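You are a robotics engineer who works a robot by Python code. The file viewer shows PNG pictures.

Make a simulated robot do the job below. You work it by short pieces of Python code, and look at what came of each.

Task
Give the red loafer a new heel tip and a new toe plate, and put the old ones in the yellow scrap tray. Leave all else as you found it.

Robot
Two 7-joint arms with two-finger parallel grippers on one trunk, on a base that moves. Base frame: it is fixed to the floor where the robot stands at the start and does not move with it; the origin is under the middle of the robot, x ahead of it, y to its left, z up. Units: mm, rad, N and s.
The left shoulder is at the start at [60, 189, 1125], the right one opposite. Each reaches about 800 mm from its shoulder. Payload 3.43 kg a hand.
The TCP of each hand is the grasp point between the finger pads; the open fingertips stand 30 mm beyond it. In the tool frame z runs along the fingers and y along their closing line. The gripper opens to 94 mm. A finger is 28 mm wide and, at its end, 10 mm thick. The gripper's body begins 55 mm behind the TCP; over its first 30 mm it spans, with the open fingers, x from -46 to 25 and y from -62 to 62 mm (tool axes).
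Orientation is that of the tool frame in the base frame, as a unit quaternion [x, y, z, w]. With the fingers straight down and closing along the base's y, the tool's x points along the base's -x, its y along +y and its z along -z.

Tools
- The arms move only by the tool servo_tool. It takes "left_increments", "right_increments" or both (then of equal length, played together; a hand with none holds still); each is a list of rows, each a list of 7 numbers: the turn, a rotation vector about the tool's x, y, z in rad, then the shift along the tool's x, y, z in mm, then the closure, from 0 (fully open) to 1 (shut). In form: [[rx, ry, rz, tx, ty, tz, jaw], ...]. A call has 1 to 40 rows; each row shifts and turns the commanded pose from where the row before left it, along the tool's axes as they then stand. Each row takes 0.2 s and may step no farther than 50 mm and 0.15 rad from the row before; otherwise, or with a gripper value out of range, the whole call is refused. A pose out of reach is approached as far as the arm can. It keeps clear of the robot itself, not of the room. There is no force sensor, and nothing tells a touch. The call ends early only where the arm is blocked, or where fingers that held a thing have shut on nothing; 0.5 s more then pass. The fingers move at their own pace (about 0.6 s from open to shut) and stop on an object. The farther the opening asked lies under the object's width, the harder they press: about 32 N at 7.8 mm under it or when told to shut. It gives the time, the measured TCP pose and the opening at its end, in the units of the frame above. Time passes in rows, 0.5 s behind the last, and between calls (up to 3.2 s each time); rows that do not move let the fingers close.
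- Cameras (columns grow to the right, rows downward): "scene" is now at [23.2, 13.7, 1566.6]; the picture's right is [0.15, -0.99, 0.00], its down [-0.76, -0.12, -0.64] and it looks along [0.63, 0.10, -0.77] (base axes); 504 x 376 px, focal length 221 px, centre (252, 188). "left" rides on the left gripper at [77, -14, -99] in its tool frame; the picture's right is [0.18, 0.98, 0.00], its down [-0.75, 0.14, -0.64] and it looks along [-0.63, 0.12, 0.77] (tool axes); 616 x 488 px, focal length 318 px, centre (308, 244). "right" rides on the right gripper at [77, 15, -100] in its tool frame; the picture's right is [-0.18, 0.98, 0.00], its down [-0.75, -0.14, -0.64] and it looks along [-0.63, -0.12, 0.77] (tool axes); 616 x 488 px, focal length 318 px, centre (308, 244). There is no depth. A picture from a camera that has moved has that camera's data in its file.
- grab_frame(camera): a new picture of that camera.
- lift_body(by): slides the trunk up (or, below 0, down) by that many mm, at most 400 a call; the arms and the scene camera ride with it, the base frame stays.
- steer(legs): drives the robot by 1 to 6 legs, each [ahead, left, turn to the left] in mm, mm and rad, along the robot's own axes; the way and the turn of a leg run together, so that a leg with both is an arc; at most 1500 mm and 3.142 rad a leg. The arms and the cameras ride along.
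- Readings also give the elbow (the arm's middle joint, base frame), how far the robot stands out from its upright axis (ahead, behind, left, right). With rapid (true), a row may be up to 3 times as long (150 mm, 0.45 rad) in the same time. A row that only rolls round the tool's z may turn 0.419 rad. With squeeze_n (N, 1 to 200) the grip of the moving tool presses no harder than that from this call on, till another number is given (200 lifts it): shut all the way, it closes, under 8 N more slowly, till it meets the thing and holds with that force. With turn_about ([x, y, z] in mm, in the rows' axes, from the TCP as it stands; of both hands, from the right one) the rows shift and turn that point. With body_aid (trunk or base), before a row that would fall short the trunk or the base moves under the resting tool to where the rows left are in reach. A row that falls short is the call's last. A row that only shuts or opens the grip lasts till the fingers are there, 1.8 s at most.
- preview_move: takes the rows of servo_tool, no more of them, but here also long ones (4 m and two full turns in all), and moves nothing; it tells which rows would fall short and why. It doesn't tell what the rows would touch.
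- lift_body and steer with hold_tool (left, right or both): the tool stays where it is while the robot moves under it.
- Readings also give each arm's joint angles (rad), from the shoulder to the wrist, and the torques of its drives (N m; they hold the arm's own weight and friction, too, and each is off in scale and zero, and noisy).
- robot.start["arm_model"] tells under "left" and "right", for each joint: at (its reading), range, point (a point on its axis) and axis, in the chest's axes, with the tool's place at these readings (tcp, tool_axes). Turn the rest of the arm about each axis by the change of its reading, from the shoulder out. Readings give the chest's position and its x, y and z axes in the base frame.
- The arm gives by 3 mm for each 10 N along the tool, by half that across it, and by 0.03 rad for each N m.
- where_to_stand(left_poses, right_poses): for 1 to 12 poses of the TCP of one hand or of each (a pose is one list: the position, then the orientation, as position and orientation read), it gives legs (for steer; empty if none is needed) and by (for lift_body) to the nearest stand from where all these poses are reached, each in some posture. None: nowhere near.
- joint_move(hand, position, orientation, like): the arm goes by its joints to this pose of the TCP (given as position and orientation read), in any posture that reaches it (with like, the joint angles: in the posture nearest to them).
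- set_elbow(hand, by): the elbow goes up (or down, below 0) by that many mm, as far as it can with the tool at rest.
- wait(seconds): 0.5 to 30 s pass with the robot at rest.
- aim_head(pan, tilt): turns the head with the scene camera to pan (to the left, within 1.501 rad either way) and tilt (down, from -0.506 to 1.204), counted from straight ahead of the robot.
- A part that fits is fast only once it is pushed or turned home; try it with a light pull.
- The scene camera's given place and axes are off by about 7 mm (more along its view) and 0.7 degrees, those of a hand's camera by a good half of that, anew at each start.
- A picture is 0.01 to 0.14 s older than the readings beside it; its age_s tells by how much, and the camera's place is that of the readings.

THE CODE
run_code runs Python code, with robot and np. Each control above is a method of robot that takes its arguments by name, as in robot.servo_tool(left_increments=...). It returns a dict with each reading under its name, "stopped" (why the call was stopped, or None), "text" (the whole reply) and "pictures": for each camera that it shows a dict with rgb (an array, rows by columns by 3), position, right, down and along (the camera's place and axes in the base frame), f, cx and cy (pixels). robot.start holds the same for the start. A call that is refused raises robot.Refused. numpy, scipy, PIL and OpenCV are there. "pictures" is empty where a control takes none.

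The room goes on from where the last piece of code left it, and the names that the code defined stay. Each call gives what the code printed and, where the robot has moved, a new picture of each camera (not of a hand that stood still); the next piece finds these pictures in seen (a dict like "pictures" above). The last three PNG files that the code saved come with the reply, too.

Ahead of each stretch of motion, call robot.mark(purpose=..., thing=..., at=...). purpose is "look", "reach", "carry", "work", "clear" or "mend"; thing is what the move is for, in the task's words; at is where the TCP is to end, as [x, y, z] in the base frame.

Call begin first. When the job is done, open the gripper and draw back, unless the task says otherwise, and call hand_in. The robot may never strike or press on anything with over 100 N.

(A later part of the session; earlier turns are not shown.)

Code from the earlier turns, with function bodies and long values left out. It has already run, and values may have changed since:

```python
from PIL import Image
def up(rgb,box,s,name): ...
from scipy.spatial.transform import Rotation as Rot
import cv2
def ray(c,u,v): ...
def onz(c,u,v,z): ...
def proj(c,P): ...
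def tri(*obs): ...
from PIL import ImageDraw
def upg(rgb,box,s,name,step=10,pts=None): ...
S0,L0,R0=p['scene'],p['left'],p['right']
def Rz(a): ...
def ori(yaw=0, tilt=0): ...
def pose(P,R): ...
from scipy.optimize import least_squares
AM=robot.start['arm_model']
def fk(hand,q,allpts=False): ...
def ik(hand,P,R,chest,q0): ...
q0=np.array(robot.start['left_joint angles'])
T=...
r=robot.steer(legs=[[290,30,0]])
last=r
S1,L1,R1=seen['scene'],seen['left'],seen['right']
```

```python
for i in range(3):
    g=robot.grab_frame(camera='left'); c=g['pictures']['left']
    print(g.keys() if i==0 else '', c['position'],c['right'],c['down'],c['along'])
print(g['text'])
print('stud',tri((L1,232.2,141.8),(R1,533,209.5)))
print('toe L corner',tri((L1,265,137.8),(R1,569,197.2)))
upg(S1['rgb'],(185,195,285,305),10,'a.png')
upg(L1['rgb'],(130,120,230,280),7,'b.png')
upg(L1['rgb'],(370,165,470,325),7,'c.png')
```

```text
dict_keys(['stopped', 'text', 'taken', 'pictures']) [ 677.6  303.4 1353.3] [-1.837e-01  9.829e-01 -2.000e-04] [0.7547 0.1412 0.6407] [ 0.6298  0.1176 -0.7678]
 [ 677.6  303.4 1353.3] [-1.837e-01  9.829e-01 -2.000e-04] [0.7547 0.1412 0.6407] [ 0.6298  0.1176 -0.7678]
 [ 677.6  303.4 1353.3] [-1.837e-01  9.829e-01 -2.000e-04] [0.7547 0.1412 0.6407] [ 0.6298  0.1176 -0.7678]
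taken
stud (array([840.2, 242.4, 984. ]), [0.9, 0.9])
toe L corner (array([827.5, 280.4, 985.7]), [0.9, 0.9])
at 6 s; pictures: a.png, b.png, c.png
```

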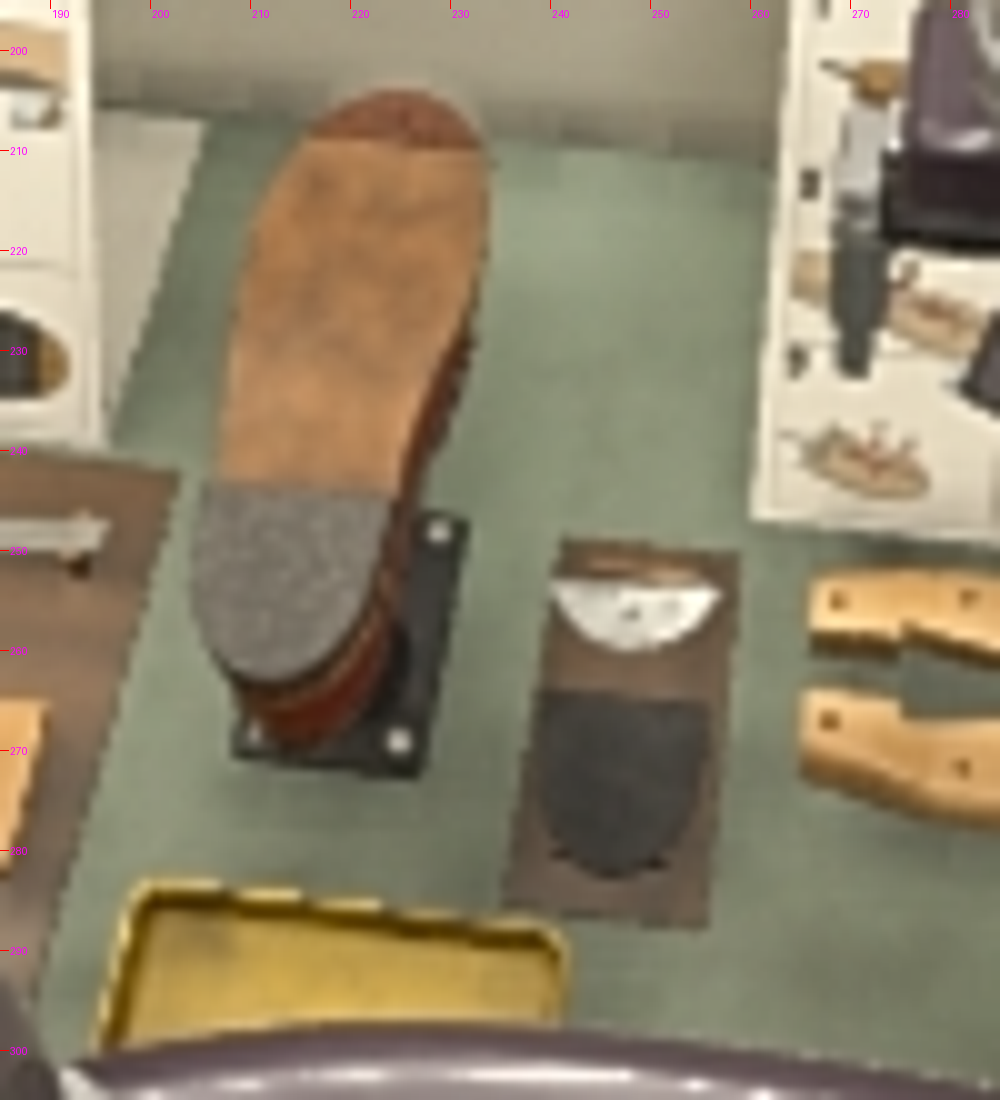

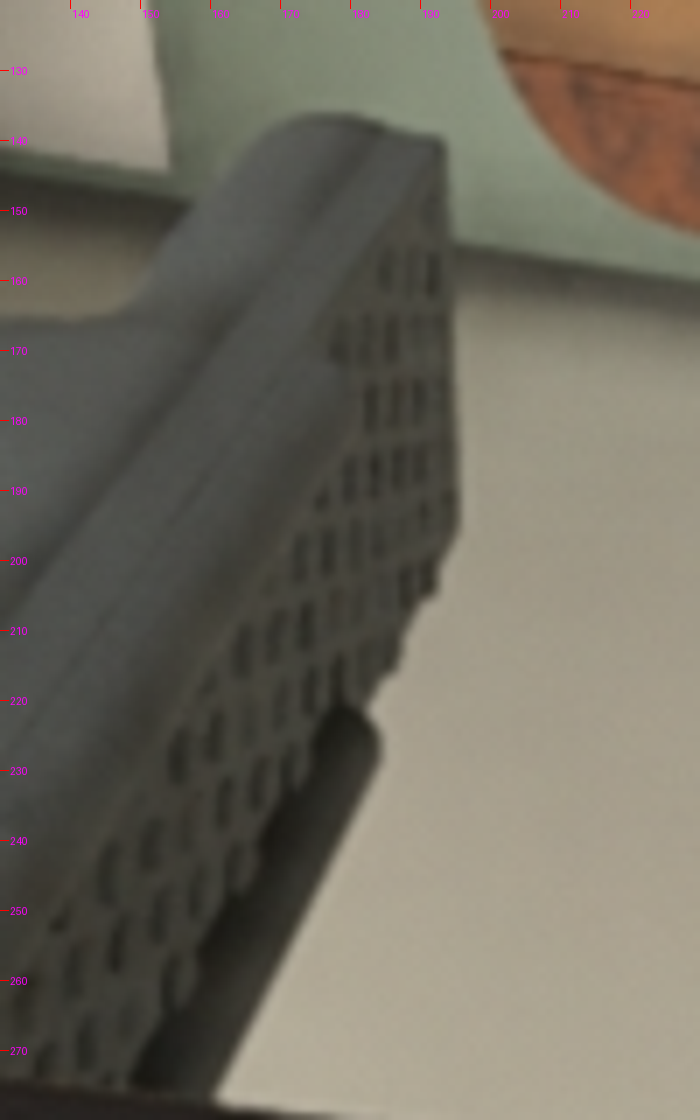

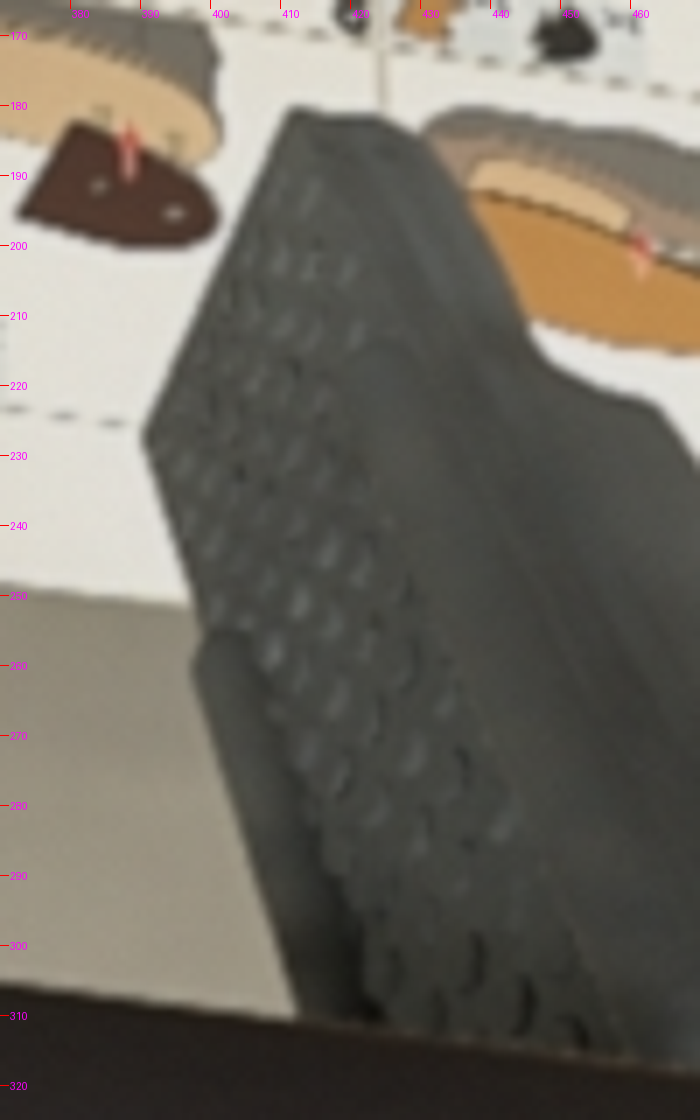

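```python
def rect(c,z,xr,yr,s,name=None,step=10,lines=None,gain=1.0):
    # top view: image up = +x, image left = +y
    xs=xr[1]-(np.arange(int((xr[1]-xr[0])*s))+.5)/s; ys=yr[1]-(np.arange(int((yr[1]-yr[0])*s))+.5)/s
    X,Y=np.meshgrid(xs,ys,indexing='ij'); P=np.stack([X,Y,np.full_like(X,z)],-1)
    uv=proj(c,P).astype(np.float32)-0.5
    im=cv2.remap(c['rgb'],uv[...,0],uv[...,1],cv2.INTER_CUBIC)
    im=np.clip(im.astype(float)*gain,0,255).astype(np.uint8)
    I=Image.fromarray(im); d=ImageDraw.Draw(I)
    for x in range((int(xr[0])//step+1)*step,int(xr[1]),step):
        d.text((2,(xr[1]-x)*s-5),str(x),fill=(255,0,255))
        for y in range((int(yr[0])//step+1)*step,int(yr[1]),step):
            a,b=(yr[1]-y)*s,(xr[1]-x)*s; d.line([(a-2,b),(a+2,b)],fill=(0,255,255)); d.line([(a,b-2),(a,b+2)],fill=(0,255,255))
    for y in range((int(yr[0])//step+1)*step,int(yr[1]),step): d.text(((yr[1]-y)*s-8,2),str(y),fill=(255,0,255))
    for L in (lines or []):
        d.line([((yr[1]-q[1])*s,(xr[1]-q[0])*s) for q in L],fill=(0,255,0))
    if name: I.save(name)
    return I
print('heel FR',tri((R1,543,69),(S1,224.2,244),(S0,228,155.5)))
print('newheel FR',tri((R1,382,58.5),(S1,256,265.2),(S0,258,184.5),(R0,433,301.5)))
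print('newtoe hole',tri((R1,411.2,81.5),(S1,248.4,256.2),(S0,250.5,178),(R0,458.3,313)),tri((R1,411.2,81.5),(R0,458.3,313)))
print('bolt NR',tri((R1,485.7,6.8),(L0,221.5,212.7)))
print('mat FL',tri((R1,436,99.5),(L0,187.7,260.3)))
print('poster corner',tri((L1,340,245),(S0,198,101),(S1,193,179)))
rect(R1,830,(560,730),(60,180),6,'a.png',gain=1.4)
rect(S1,830,(560,730),(60,180),6,'b.png',gain=1.4)
rect(L1,984,(780,880),(180,300),8,'c.png')
```

```text
heel FR (array([670.9, 211.9, 970.5]), [5.3, 4.8, 3.9])
newheel FR (array([663.9,  84.1, 820.9]), [1.0, 4.3, 3.6, 1.5])
newtoe hole (array([700.1, 124. , 819.4]), [2.6, 4.9, 4.2, 2.1]) (array([701.7, 125.7, 820.4]), [0.2, 0.2])
bolt NR (array([627.1, 212.7, 826.6]), [3.0, 3.0])
mat FL (array([733.6, 162.5, 811.8]), [4.1, 4.1])
poster corner (array([ 911.2,  393.2, 1054.8]), [7.3, 5.0, 2.5])
at 6 s; pictures: a.png, b.png, c.png
```

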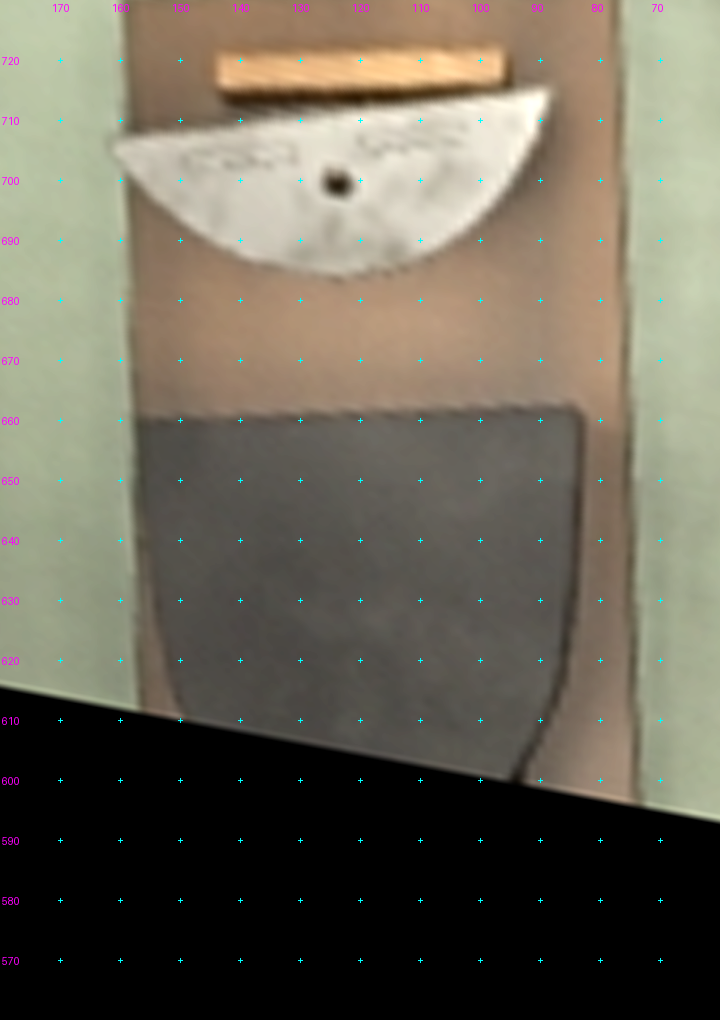

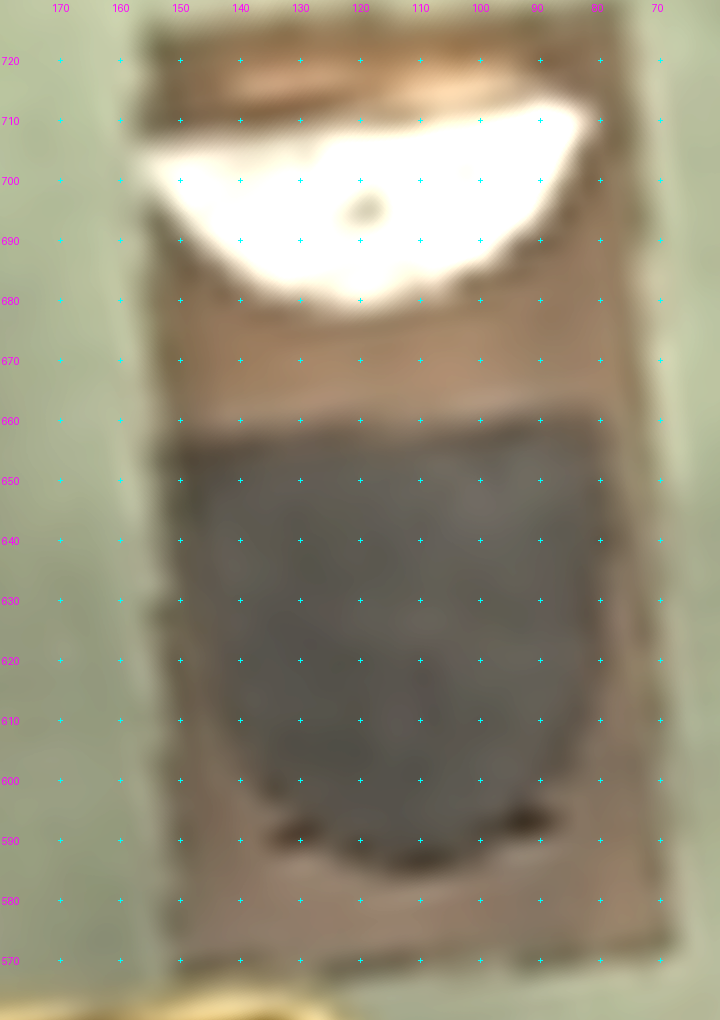

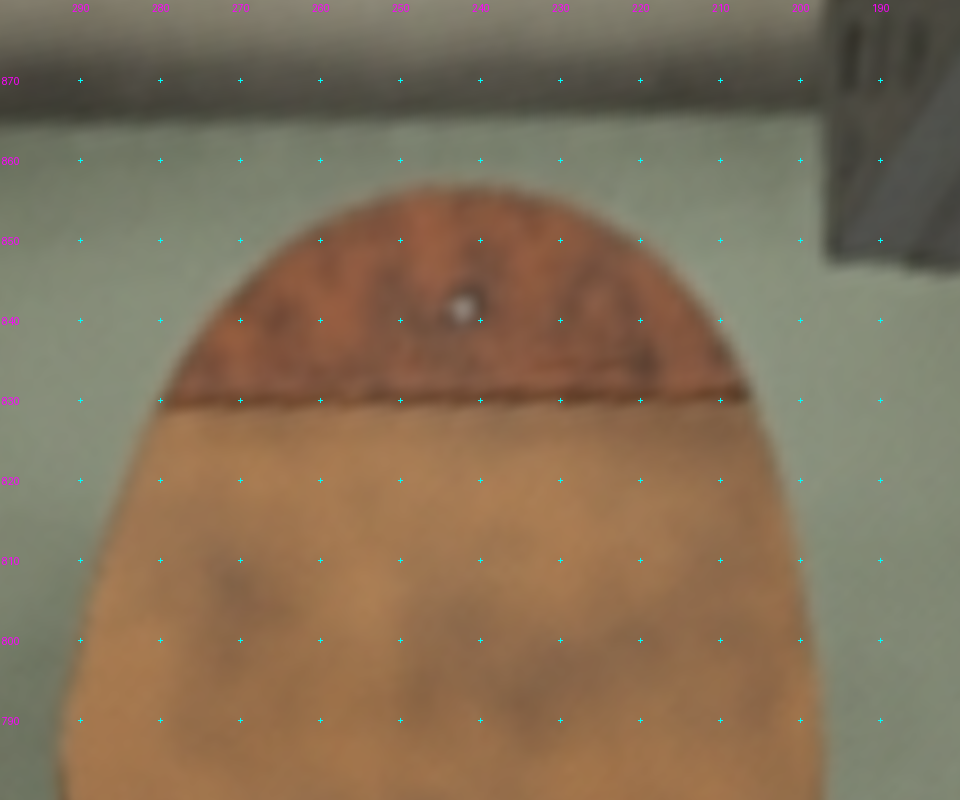

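```python
# nominal camera mount in tool frame
def camR(c):
    M=np.stack([c['right'],c['down'],c['along']],1); return Rot.from_matrix(M)
cmdP=np.array([753.0,318.0,1254.3]); cmdR=ori(0); cmdJ=0.0
V={'L1':dict(c=L1,r=None,P=cmdP.copy(),R=cmdR)}
def jaw(mm): return float(np.clip(1-mm/94.0,0,1))
def mkrows(wps,v=35,w=0.13,minrows=1,ease=True):
    # wps: list of (P,R or None,jaw or None); polyline w/ eased timing
    Ps=[cmdP];Rs=[cmdR];Js=[cmdJ]
    for P,R,J in wps:
        Ps.append(np.array(P,float));Rs.append(R if R is not None else Rs[-1]);Js.append(J if J is not None else Js[-1])
    seq=[]
    for i in range(len(wps)):
        dr=(Rs[i].inv()*Rs[i+1]).as_rotvec()
        n=max(minrows,int(np.ceil(max(np.linalg.norm(Ps[i+1]-Ps[i])/v,np.linalg.norm(dr)/w)-1e-9)))
        for k in range(1,n+1):
            s=k/n
            seq.append((Ps[i]+(Ps[i+1]-Ps[i])*s,Rs[i]*Rot.from_rotvec(dr*s),Js[i]+(Js[i+1]-Js[i])*s))
    return seq
def seq2rows(seq):
    rows=[];P,R=cmdP,cmdR
    for P2,R2,J in seq:
        rows.append([*map(float,(R.inv()*R2).as_rotvec()),*map(float,R.inv().apply(P2-P)),float(J)]);P,R=P2,R2
    return rows
def play(seq,name=None,**kw):
    global cmdP,cmdR,cmdJ,last
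    r=robot.servo_tool(left_increments=seq2rows(seq),**kw); last=r
    cmdP,cmdR,cmdJ=seq[-1]
    c=r['pictures'].get('left') or robot.grab_frame(camera='left')['pictures']['left']
    if name: V[name]=dict(c=c,r=r,P=cmdP.copy(),R=cmdR)
    e=(Rot.from_quat(r['left_orientation'])*cmdR.inv()).as_rotvec()
    print(name,'t',r['t'],'stop',r['stopped'],'cmd',cmdP.round(1),'meas',r['left_position'],'rot err',e.round(4),'open',r['left_opening'],'\n   q',r['left_joint angles'],'tq',r['left_joint torques'],'cam',c['position'])
    return r
def go(wps,name=None,v=35,w=0.13,minrows=1,**kw): return play(mkrows(wps,v,w,minrows),name,**kw)
print(robot.preview_move(left_increments=seq2rows(mkrows([((665,262,1170),ori(45),0),((622,240,1085),ori(90),0)])))['text'])
robot.mark(purpose="reach",thing="old heel tip",at=[622,240,1010])
go([((665,262,1170),ori(45),0)],'h1')
go([((622,240,1085),ori(90),0)],'h2')
Image.fromarray(V['h1']['c']['rgb']).save('a.png')
```

```text
every row is in reach
h1 t 7.7 stop None cmd [ 665.  262. 1170.] meas [662.2, 260.8, 1170.5] rot err [ 0.      0.     -0.0014] open 94.0 
   q [0.134, 0.171, 0.438, 1.997, -0.002, 0.536, 0.651] tq [0.53, -9.8, -10.89, -3.33, -0.19, -0.04, 0.08] cam [ 620.   196.6 1270. ]
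h2 t 10.3 stop None cmd [ 622.  240. 1085.] meas [616.4, 237.2, 1086.5] rot err [-0. -0. -0.] open 94.0 
   q [0.072, 0.248, 0.632, 2.079, -0.014, 0.183, 1.511] tq [-0.22, -10.18, -9.86, -1.46, -0.02, -0.05, 0.03] cam [ 634.   160.1 1185.9]
at 10 s; pictures: scene, left, a.png
```

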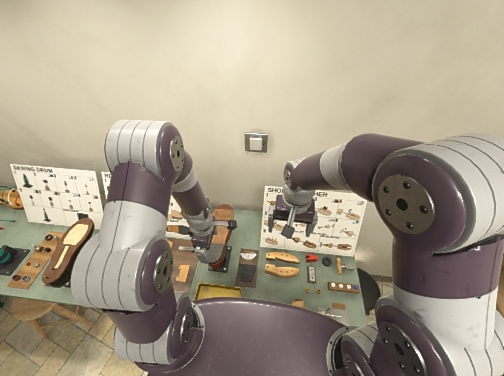

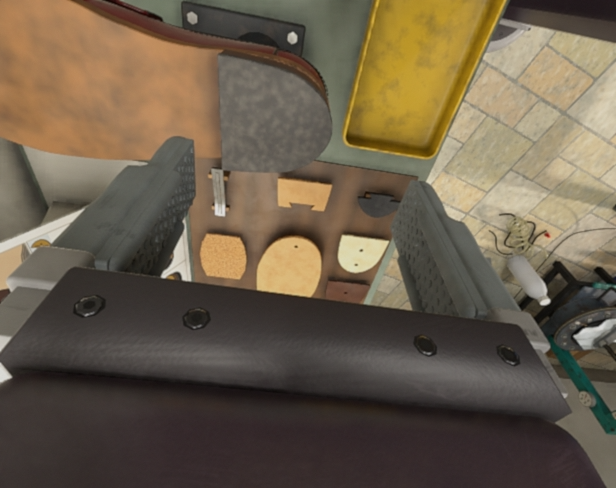

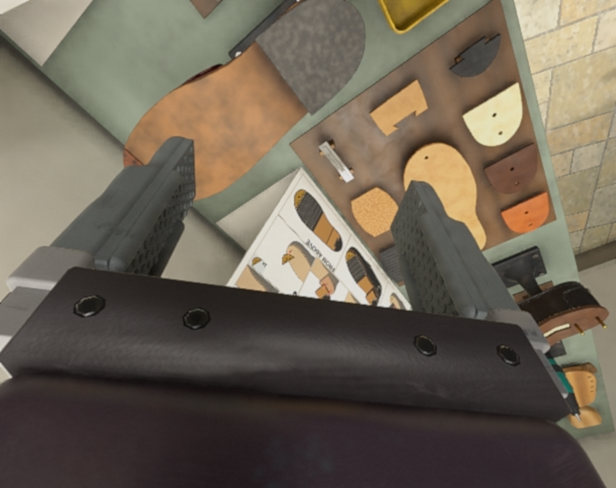

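```python
c=seen['left']
for k in (V['h1']['c'],V['h2']['c'],c): print(k['position'],k['right'],k['down'],k['along'],k.get('age_s'))
print(V['h1']['r']['text']);print(last['text'])
V['h2s']=dict(c=c,r=None,P=cmdP.copy(),R=cmdR)
a=cv2.cvtColor(V['h2']['c']['rgb'],cv2.COLOR_RGB2GRAY)[0:170,200:380].astype(np.float32);b=cv2.cvtColor(c['rgb'],cv2.COLOR_RGB2GRAY)[0:170,200:380].astype(np.float32)
print(cv2.phaseCorrelate(a,b))
upg(c['rgb'],(170,0,350,190),6,'a.png')
upg(V['h1']['c']['rgb'],(210,0,390,130),6,'b.png')
```

```text
[ 620.   196.6 1270. ] [-0.8249  0.5653  0.0023] [0.4348 0.6318 0.6418] [ 0.3613  0.5303 -0.7669] 0.051
[ 634.   160.1 1185.9] [-9.830e-01 -1.837e-01  9.000e-04] [-0.1401  0.753   0.6429] [-0.1187  0.6319 -0.766 ] 0.029
[ 634.   160.1 1185.9] [-9.830e-01 -1.837e-01  9.000e-04] [-0.1401  0.753   0.6429] [-0.1187  0.6319 -0.766 ] 0.029
t: 7.7
left_position: [662.2, 260.8, 1170.5]
left_orientation: [-0.382, 0.924, 0.0, 0.0]
left_opening: 94.0
left_joint angles: [0.134, 0.171, 0.438, 1.997, -0.002, 0.536, 0.651]
left_joint torques: [0.53, -9.8, -10.89, -3.33, -0.19, -0.04, 0.08]
left_elbow: [494.1, 235.2, 1592.3]
right_position: [637.5, -13.8, 1227.2]
right_orientation: [0.0, 1.0, 0.0, -0.001]
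right_opening: 94.2
right_joint angles: [-0.469, 0.145, 0.255, 2.021, 0.0, 0.723, 0.469]
right_joint torques: [0.24, -9.18, -7.63, -3.83, 0.0, -0.02, 0.0]
right_elbow: [454.3, -105.1, 1613.9]
left joints allow a turn about the tool's z of: [3.665, -2.269]
trunk travel left (down, up): [-896.0, 94.0]
robot x, y, heading: [292.4, 25.6, -0.003]
stands out: [427.0, 250.0, 286.0, 276.0]
chest position: [291.3, 30.4, 1324.3]
chest axes: [[1.0, 0.0, -0.0011], [0.0, 1.0, -0.0004], [0.0011, 0.0004, 1.0]]
head pan, tilt: [0.155, 0.876]
t: 10.3
left_position: [616.4, 237.2, 1086.5]
left_orientation: [0.707, -0.707, 0.0, 0.0]
left_opening: 94.0
left_joint angles: [0.072, 0.248, 0.632, 2.079, -0.014, 0.183, 1.511]
left_joint torques: [-0.22, -10.18, -9.86, -1.46, -0.02, -0.05, 0.03]
left_elbow: [530.3, 230.4, 1552.1]
right_position: [637.5, -13.8, 1227.3]
right_orientation: [0.0, 1.0, 0.0, -0.001]
right_opening: 94.2
right_joint angles: [-0.469, 0.145, 0.255, 2.021, 0.0, 0.723, 0.469]
right_joint torques: [0.29, -9.07, -7.57, -3.95, -0.01, -0.03, -0.01]
right_elbow: [454.3, -105.1, 1613.9]
left joints allow a turn about the tool's z of: [4.538, -1.396]
trunk travel left (down, up): [-896.0, 94.0]
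robot x, y, heading: [292.4, 25.6, -0.003]
stands out: [401.0, 250.0, 259.0, 276.0]
chest position: [291.3, 30.4, 1324.3]
chest axes: [[1.0, 0.0, -0.0011], [0.0, 1.0, -0.0004], [0.0011, 0.0004, 1.0]]
head pan, tilt: [0.155, 0.876]
((0.07150630813437431, 0.0057265416184009155), 0.9802620871273088)
at 10 s; pictures: a.png, b.png
```

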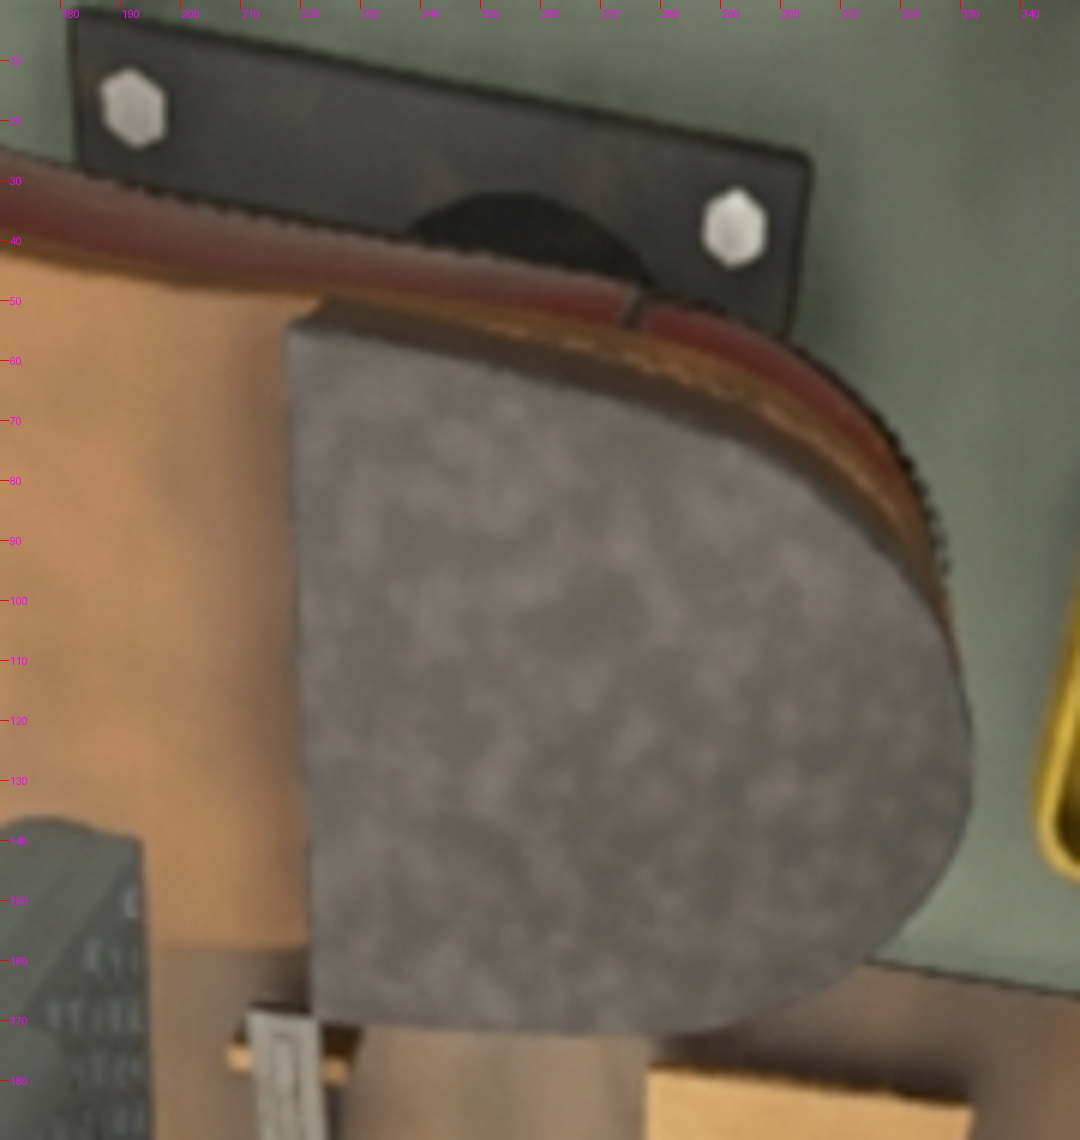

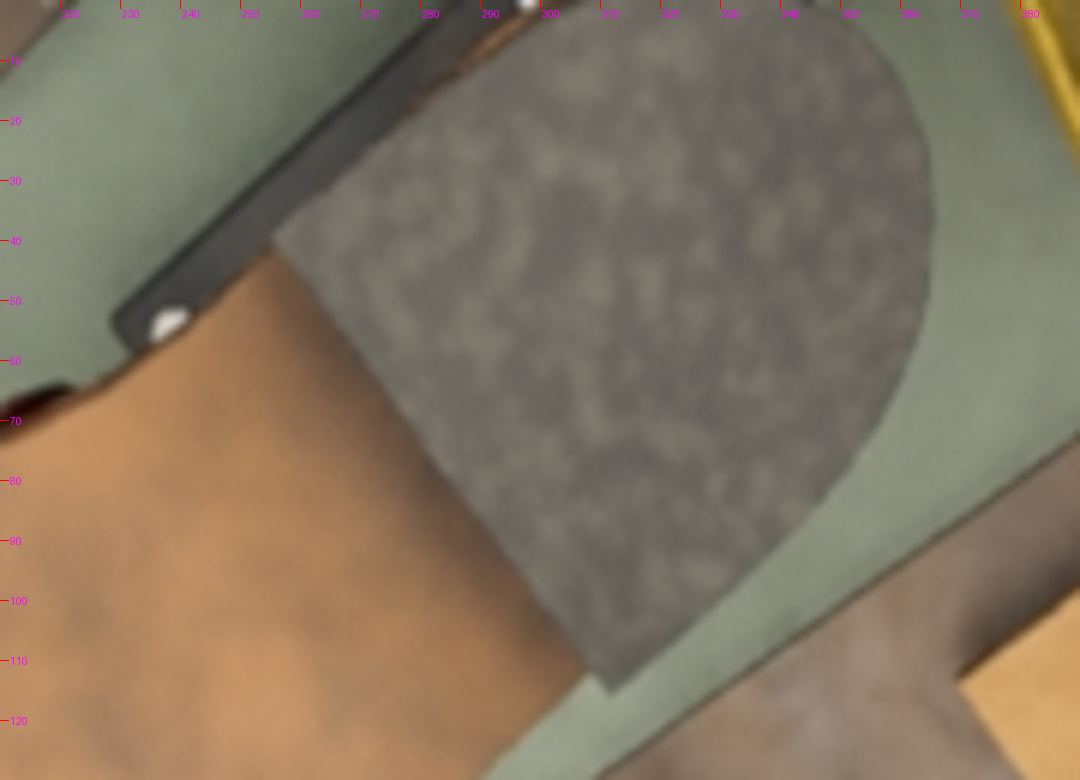

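```python
H1,H2=V['h1']['c'],V['h2']['c']
Ms=[]
for c,q in [(L0,robot.start['left_orientation']),(L1,[0,1,-0.001,0]),(H1,V['h1']['r']['left_orientation']),(H2,V['h2']['r']['left_orientation'])]:
    m=Rot.from_quat(q).inv()*camR(c); Ms.append(m); print(m.as_rotvec().round(4))
Rtc=Rot.concatenate(Ms).mean(); ttc=np.array([77,-14,-99.4])
def toolcam(Rtc,ttc,rgb=None):
    M=Rtc.as_matrix(); return dict(position=np.array(ttc,float),right=M[:,0],down=M[:,1],along=M[:,2],f=318.2,cx=308.,cy=244.,rgb=rgb)
TC=toolcam(Rtc,ttc)
for q in [(193.3,140),(195.5,196),(411.5,180.5),(390,227)]: print(onz(TC,*q,30).round(1))
print('FR',tri((H1,255.3,39.5),(H2,218,54.5)),tri((H1,255.3,39.5),(H2,218,54.5),(R1,543,69)))
print('FL',tri((H1,311.7,116),(H2,222.8,170)))
print('boltFR',tri((H1,238,53.7),(H2,192.2,18)),tri((H1,238,53.7),(H2,192.2,18),(R1,476.3,86.5)))
print('boltNR',tri((R1,485.7,6.8),(H2,292.3,38)))
rect(H1,1000,(560,680),(190,300),8,'a.png');rect(H2,1000,(560,680),(190,300),8,'b.png');rect(R1,1000,(560,680),(190,300),8,'c.png')
```

```text
[-0.5814 -0.4808  1.3271]
[-0.5802 -0.4794  1.3265]
[-0.5816 -0.4793  1.3254]
[-0.5817 -0.4819  1.3258]
[ 17.3 -51.2  30. ]
[-10.2 -51.3  30. ]
[16.1 45.5 30. ]
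[-10.8  45.   30. ]
FR (array([677.1, 204.1, 972.4]), [2.0, 2.0]) (array([670.5, 202.5, 993.4]), [1.4, 5.1, 5.2])
FL (array([673.7, 279.2, 970.3]), [2.0, 2.0])
boltFR (array([726.8, 206.5, 843.5]), [2.0, 2.0]) (array([722.2, 206.5, 850.1]), [1.0, 4.8, 5.6])
boltNR (array([633.9, 207.8, 837.8]), [6.6, 6.6])
at 10 s; pictures: a.png, b.png, c.png
```

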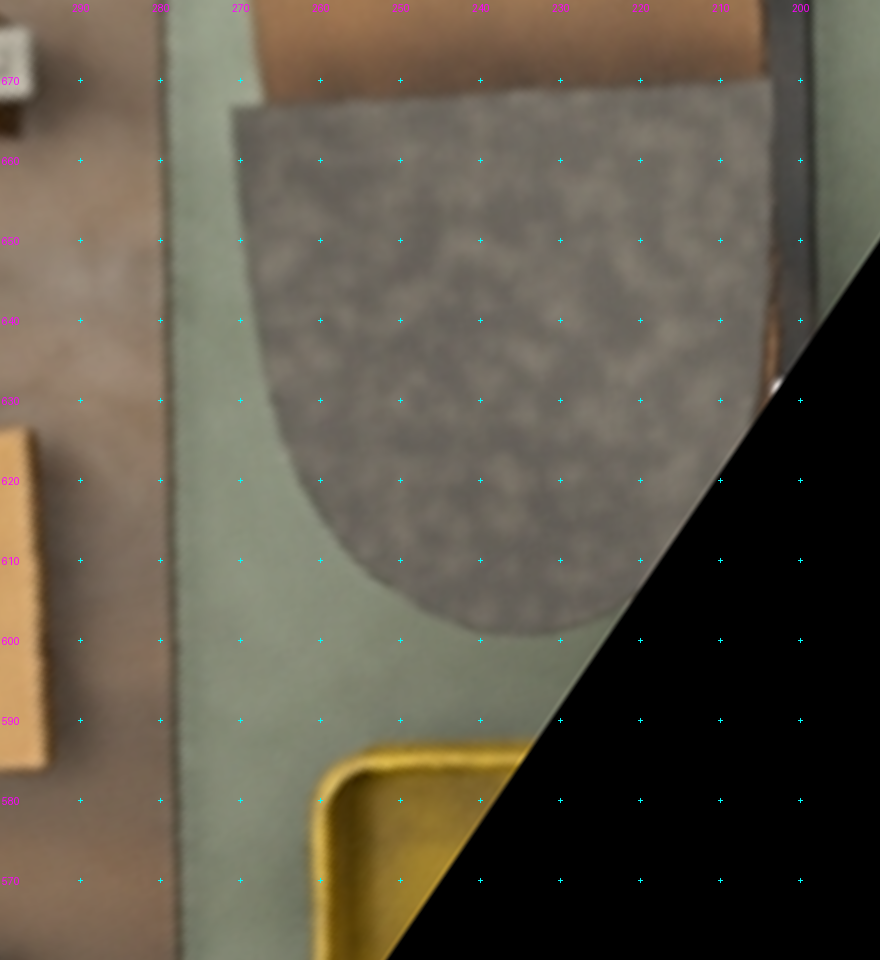

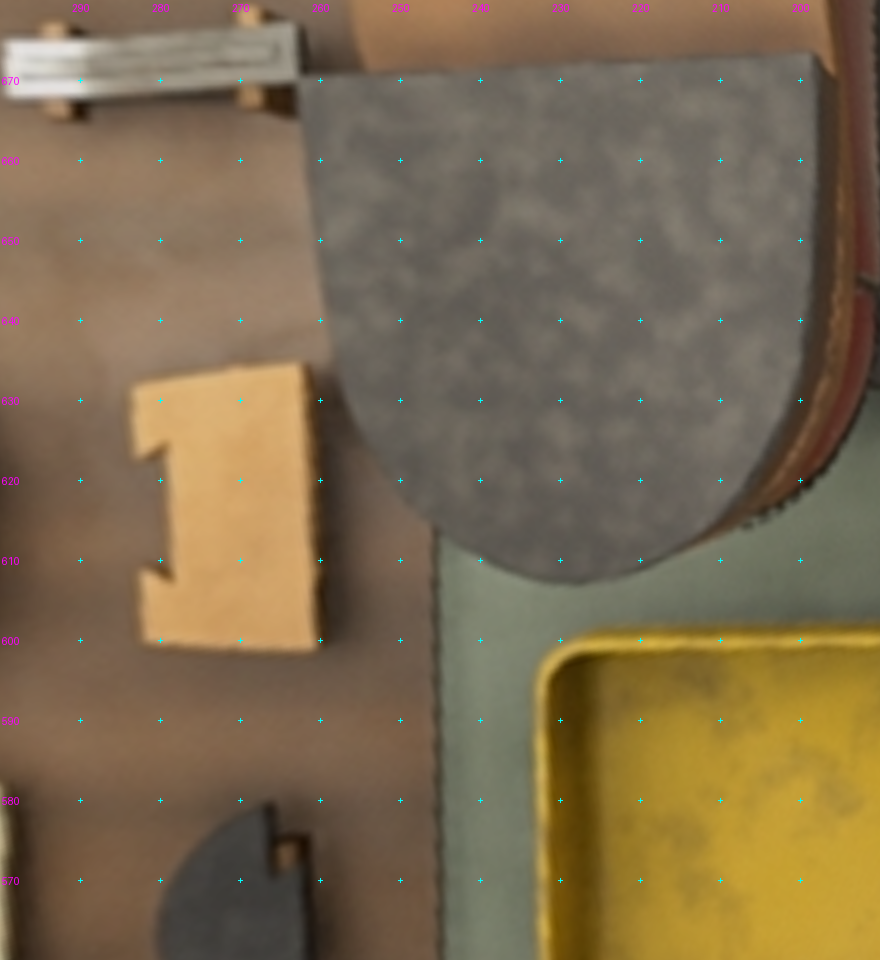

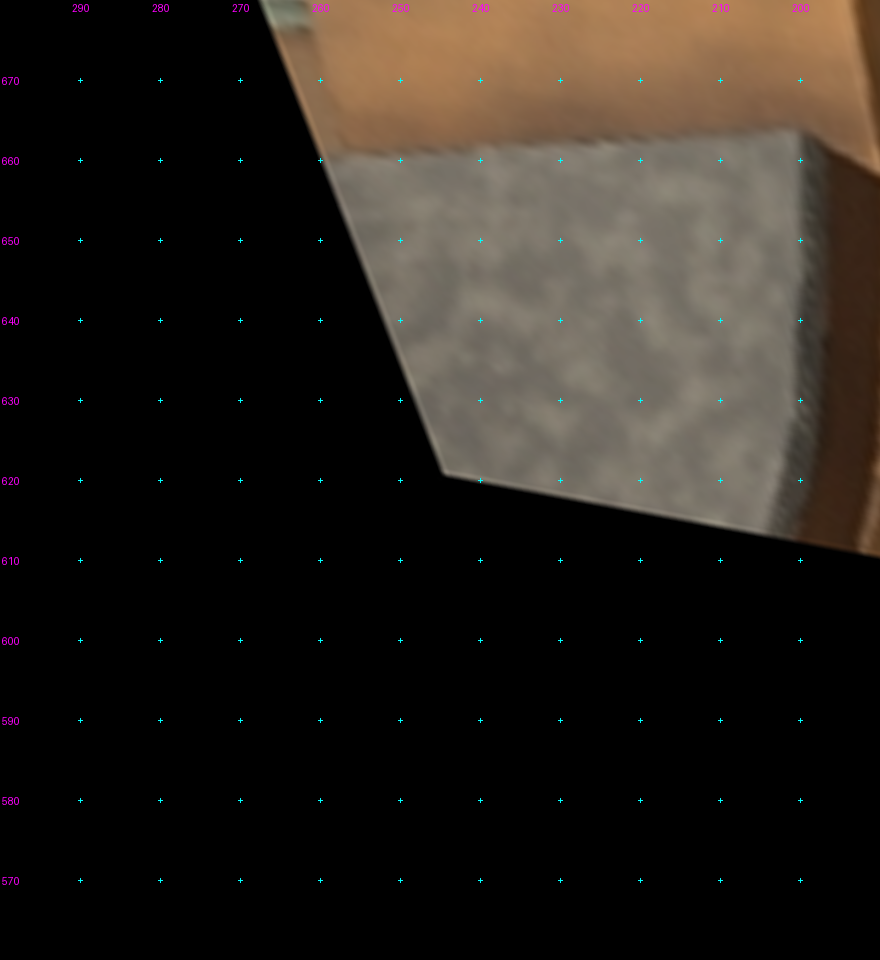

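```python
import time
from scipy.sparse import lil_matrix
# camera dict with optional distortion k1
def ray(c,u,v):
    x=(u-c['cx'])/c['f'];y=(v-c['cy'])/c['f'];k=c.get('k1',0.);x0,y0=x,y
    if k:
        for _ in range(8):
            s=1+k*(x*x+y*y);x=x0/s;y=y0/s
    d=np.array(c['along'])+np.array(c['right'])*x+np.array(c['down'])*y
    return np.array(c['position'],float), d/np.linalg.norm(d)
def proj(c,P):
    d=np.array(P,float)-c['position']; z=d@c['along']; x=(d@c['right'])/z;y=(d@c['down'])/z
    s=1+c.get('k1',0.)*np.minimum(x*x+y*y,2.5)
    return np.stack([c['cx']+c['f']*x*s, c['cy']+c['f']*y*s],-1)
def gmask(hand,opening=94,extra=None):
    m=np.full((488,616),255,np.uint8)
    if hand=='left':
        cv2.fillPoly(m,[np.array([(0,262),(70,262),(525,318),(616,430),(616,488),(0,488)])],0)
        d=(94-opening)/2
        A=np.array([(0,270),(30,245),(50,242),(120,163),(148,160),(167,133),(197,135),(199,200),(185,240),(165,285),(0,285)],float)
        B=np.array([(386,227),(409,176),(432,178),(450,214),(467,219),(522,305),(542,316),(560,360),(410,330),(394,262)],float)
        for Q,sg in((A,1),(B,-1)):
            k=2.3+np.clip((Q[:,1]-Q[:,1].min()-10)/130,0,1)*2.0
            Q2=Q+sg*d*k[:,None]*np.array([1,.16]); Q3=Q+sg*d*2.0*np.array([1,.16])
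            cv2.fillPoly(m,[Q2.astype(np.int32)],0); cv2.fillPoly(m,[Q3.astype(np.int32)],0)
    else:
        cv2.fillPoly(m,[np.array([(10,460),(60,340),(80,330),(140,230),(180,188),(205,188),(225,240),(195,340),(462,312),(417,215),(420,148),(455,148),(475,178),(497,180),(570,270),(616,320),(616,488),(0,488)])],0)
    if extra is not None: cv2.fillPoly(m,[np.array(extra,np.int32)],0)
    return m
MOUNT={'left':dict(R=Rtc,t=ttc.copy(),f=318.2,k1=0.,cx=308.,cy=244.),
       'right':dict(R=Rot.from_quat([0,1,0.001,0]).inv()*camR(R0),t=np.array([77,14.5,-99.7]),f=318.2,k1=0.,cx=308.,cy=244.)}
NOM={h:dict(MOUNT[h]) for h in MOUNT}
W={}
def addview(name,c,hand,Pread,opening=94,extra=None,grp=1):
    Rt=camR(c)*NOM[hand]['R'].inv(); Pc=c['position']-Rt.apply(NOM[hand]['t'])
    g=cv2.cvtColor(c['rgb'],cv2.COLOR_RGB2GRAY).astype(np.float32)
    W[name]=dict(hand=hand,rgb=c['rgb'],g=g,R0=Rt,Pc=Pc,Pr=np.array(Pread,float),P0=Pc.copy(),R=Rt,P=Pc.copy(),mask=gmask(hand,opening,extra),grp=grp,opening=opening)
def cam(name):
    w=W[name];m=MOUNT[w['hand']];M=(w['R']*m['R']).as_matrix()
    return dict(position=w['P']+w['R'].apply(m['t']),right=M[:,0],down=M[:,1],along=M[:,2],f=m['f'],k1=m['k1'],cx=m['cx'],cy=m['cy'],rgb=w['rgb'])
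addview('L0',L0,'left',[461.4,288.9,1052.6],grp=0);addview('R0',R0,'right',[348.2,-42.6,1028.8],grp=0)
addview('L1',L1,'left',[750.9,318.8,1254.3]);addview('R1',R1,'right',[637.9,-13.4,1227.2])
addview('h1',H1,'left',V['h1']['r']['left_position']);addview('h2',H2,'left',V['h2']['r']['left_position'])
def patch(name,c,P,res,n):
    a=(np.arange(-n,n+1))*res;X,Y=np.meshgrid(a,a,indexing='ij')
    Q=np.stack([X+P[0],Y+P[1],np.full_like(X,P[2])],-1)
    if (P-c['position'])@c['along']<30: return None,None
    uv=(proj(c,Q)-0.5).astype(np.float32)
    return cv2.remap(W[name]['rgb'],uv[...,0],uv[...,1],cv2.INTER_CUBIC).astype(np.float32), cv2.remap(W[name]['mask'],uv[...,0],uv[...,1],cv2.INTER_NEAREST)
def match(a,ca,b,cb,uv,z,tolpx,n=8):
    P=onz(ca,*uv,z)
    if (P-ca['position'])@ca['along']<30: return None
    q=proj(cb,P)
    if not(0<q[0]<616 and 0<q[1]<488): return None
    res=0.8*max(np.linalg.norm(P-ca['position']),np.linalg.norm(P-cb['position']))/318
    A,ma=patch(a,ca,P,res,n)
    if A is None or ma.min()==0: return None
    B,mb=patch(b,cb,P,res,n+tolpx)
    if B is None: return None
    A=cv2.GaussianBlur(A,(0,0),0.7);B=cv2.GaussianBlur(B,(0,0),0.7)
    s=cv2.matchTemplate(B,A,cv2.TM_CCOEFF_NORMED)
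    i,j=np.unravel_index(s.argmax(),s.shape)
    if i in(0,s.shape[0]-1) or j in(0,s.shape[1]-1) or mb[i:i+2*n+1,j:j+2*n+1].min()==0: return None
    gx=(s[i+1,j]-s[i-1,j])/2;gy=(s[i,j+1]-s[i,j-1])/2
    Hh=np.array([[s[i+1,j]+s[i-1,j]-2*s[i,j],(s[i+1,j+1]+s[i-1,j-1]-s[i+1,j-1]-s[i-1,j+1])/4],[0,s[i,j+1]+s[i,j-1]-2*s[i,j]]]);Hh[1,0]=Hh[0,1]
    ev=np.linalg.eigvalsh(-Hh)
    if ev[0]<0.012: return None
    d=-np.linalg.solve(Hh,[gx,gy])
    if np.abs(d).max()>1: return None
    Q=P+np.array([i-tolpx+d[0],j-tolpx+d[1],0])*res
    return float(s[i,j]),proj(cb,Q),P
def tracks(refs,others,zs=(820,978),tol=12,N=150,thr=0.88):
    out=[];C={k:cam(k) for k in set(refs)|set(others)}
    for a in refs:
        g=cv2.GaussianBlur(W[a]['g'],(0,0),1.0)
        pts=cv2.goodFeaturesToTrack(g,N,0.0005,10,mask=cv2.erode(W[a]['mask'],np.ones((13,13),np.uint8)),blockSize=5)
        for uv in pts[:,0]+0.5:
            best=None
            for z in zs:
                ob={}
                for b in others:
                    if b==a: continue
                    m=match(a,C[a],b,C[b],uv,z,tol)
                    if m and m[0]>thr: ob[b]=m
                sc=sum(m[0]-thr+0.03 for m in ob.values())
                if ob and(best is None or sc>best[0]): best=(sc,ob,z)
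            if best:
                o={a:np.array(uv,float)};o.update({b:m[1] for b,m in best[1].items()})
                out.append(dict(obs=o,P=onz(C[a],*uv,best[2]),z0=best[2]))
    return out
t0=time.time()
TR=tracks(list(W),list(W),N=300)
print(len(TR),time.time()-t0)
from collections import Counter
print(Counter(tuple(sorted(t['obs'])) for t in TR))
```

```text
178 4.65109395980835
Counter({('h1', 'h2'): 41, ('L0', 'h1', 'h2'): 32, ('L1', 'h1'): 24, ('R1', 'h1', 'h2'): 15, ('L0', 'h1'): 14, ('R0', 'R1'): 9, ('L0', 'L1', 'h1', 'h2'): 7, ('L1', 'R1'): 7, ('L0', 'R0', 'R1'): 5, ('L0', 'R0'): 5, ('L1', 'h1', 'h2'): 4, ('L0', 'L1', 'h1'): 3, ('L0', 'L1'): 3, ('R1', 'h2'): 3, ('R1', 'h1'): 3, ('L1', 'h2'): 2, ('L0', 'h2'): 1})
at 10 s; pictures: none, as the robot has not moved
```

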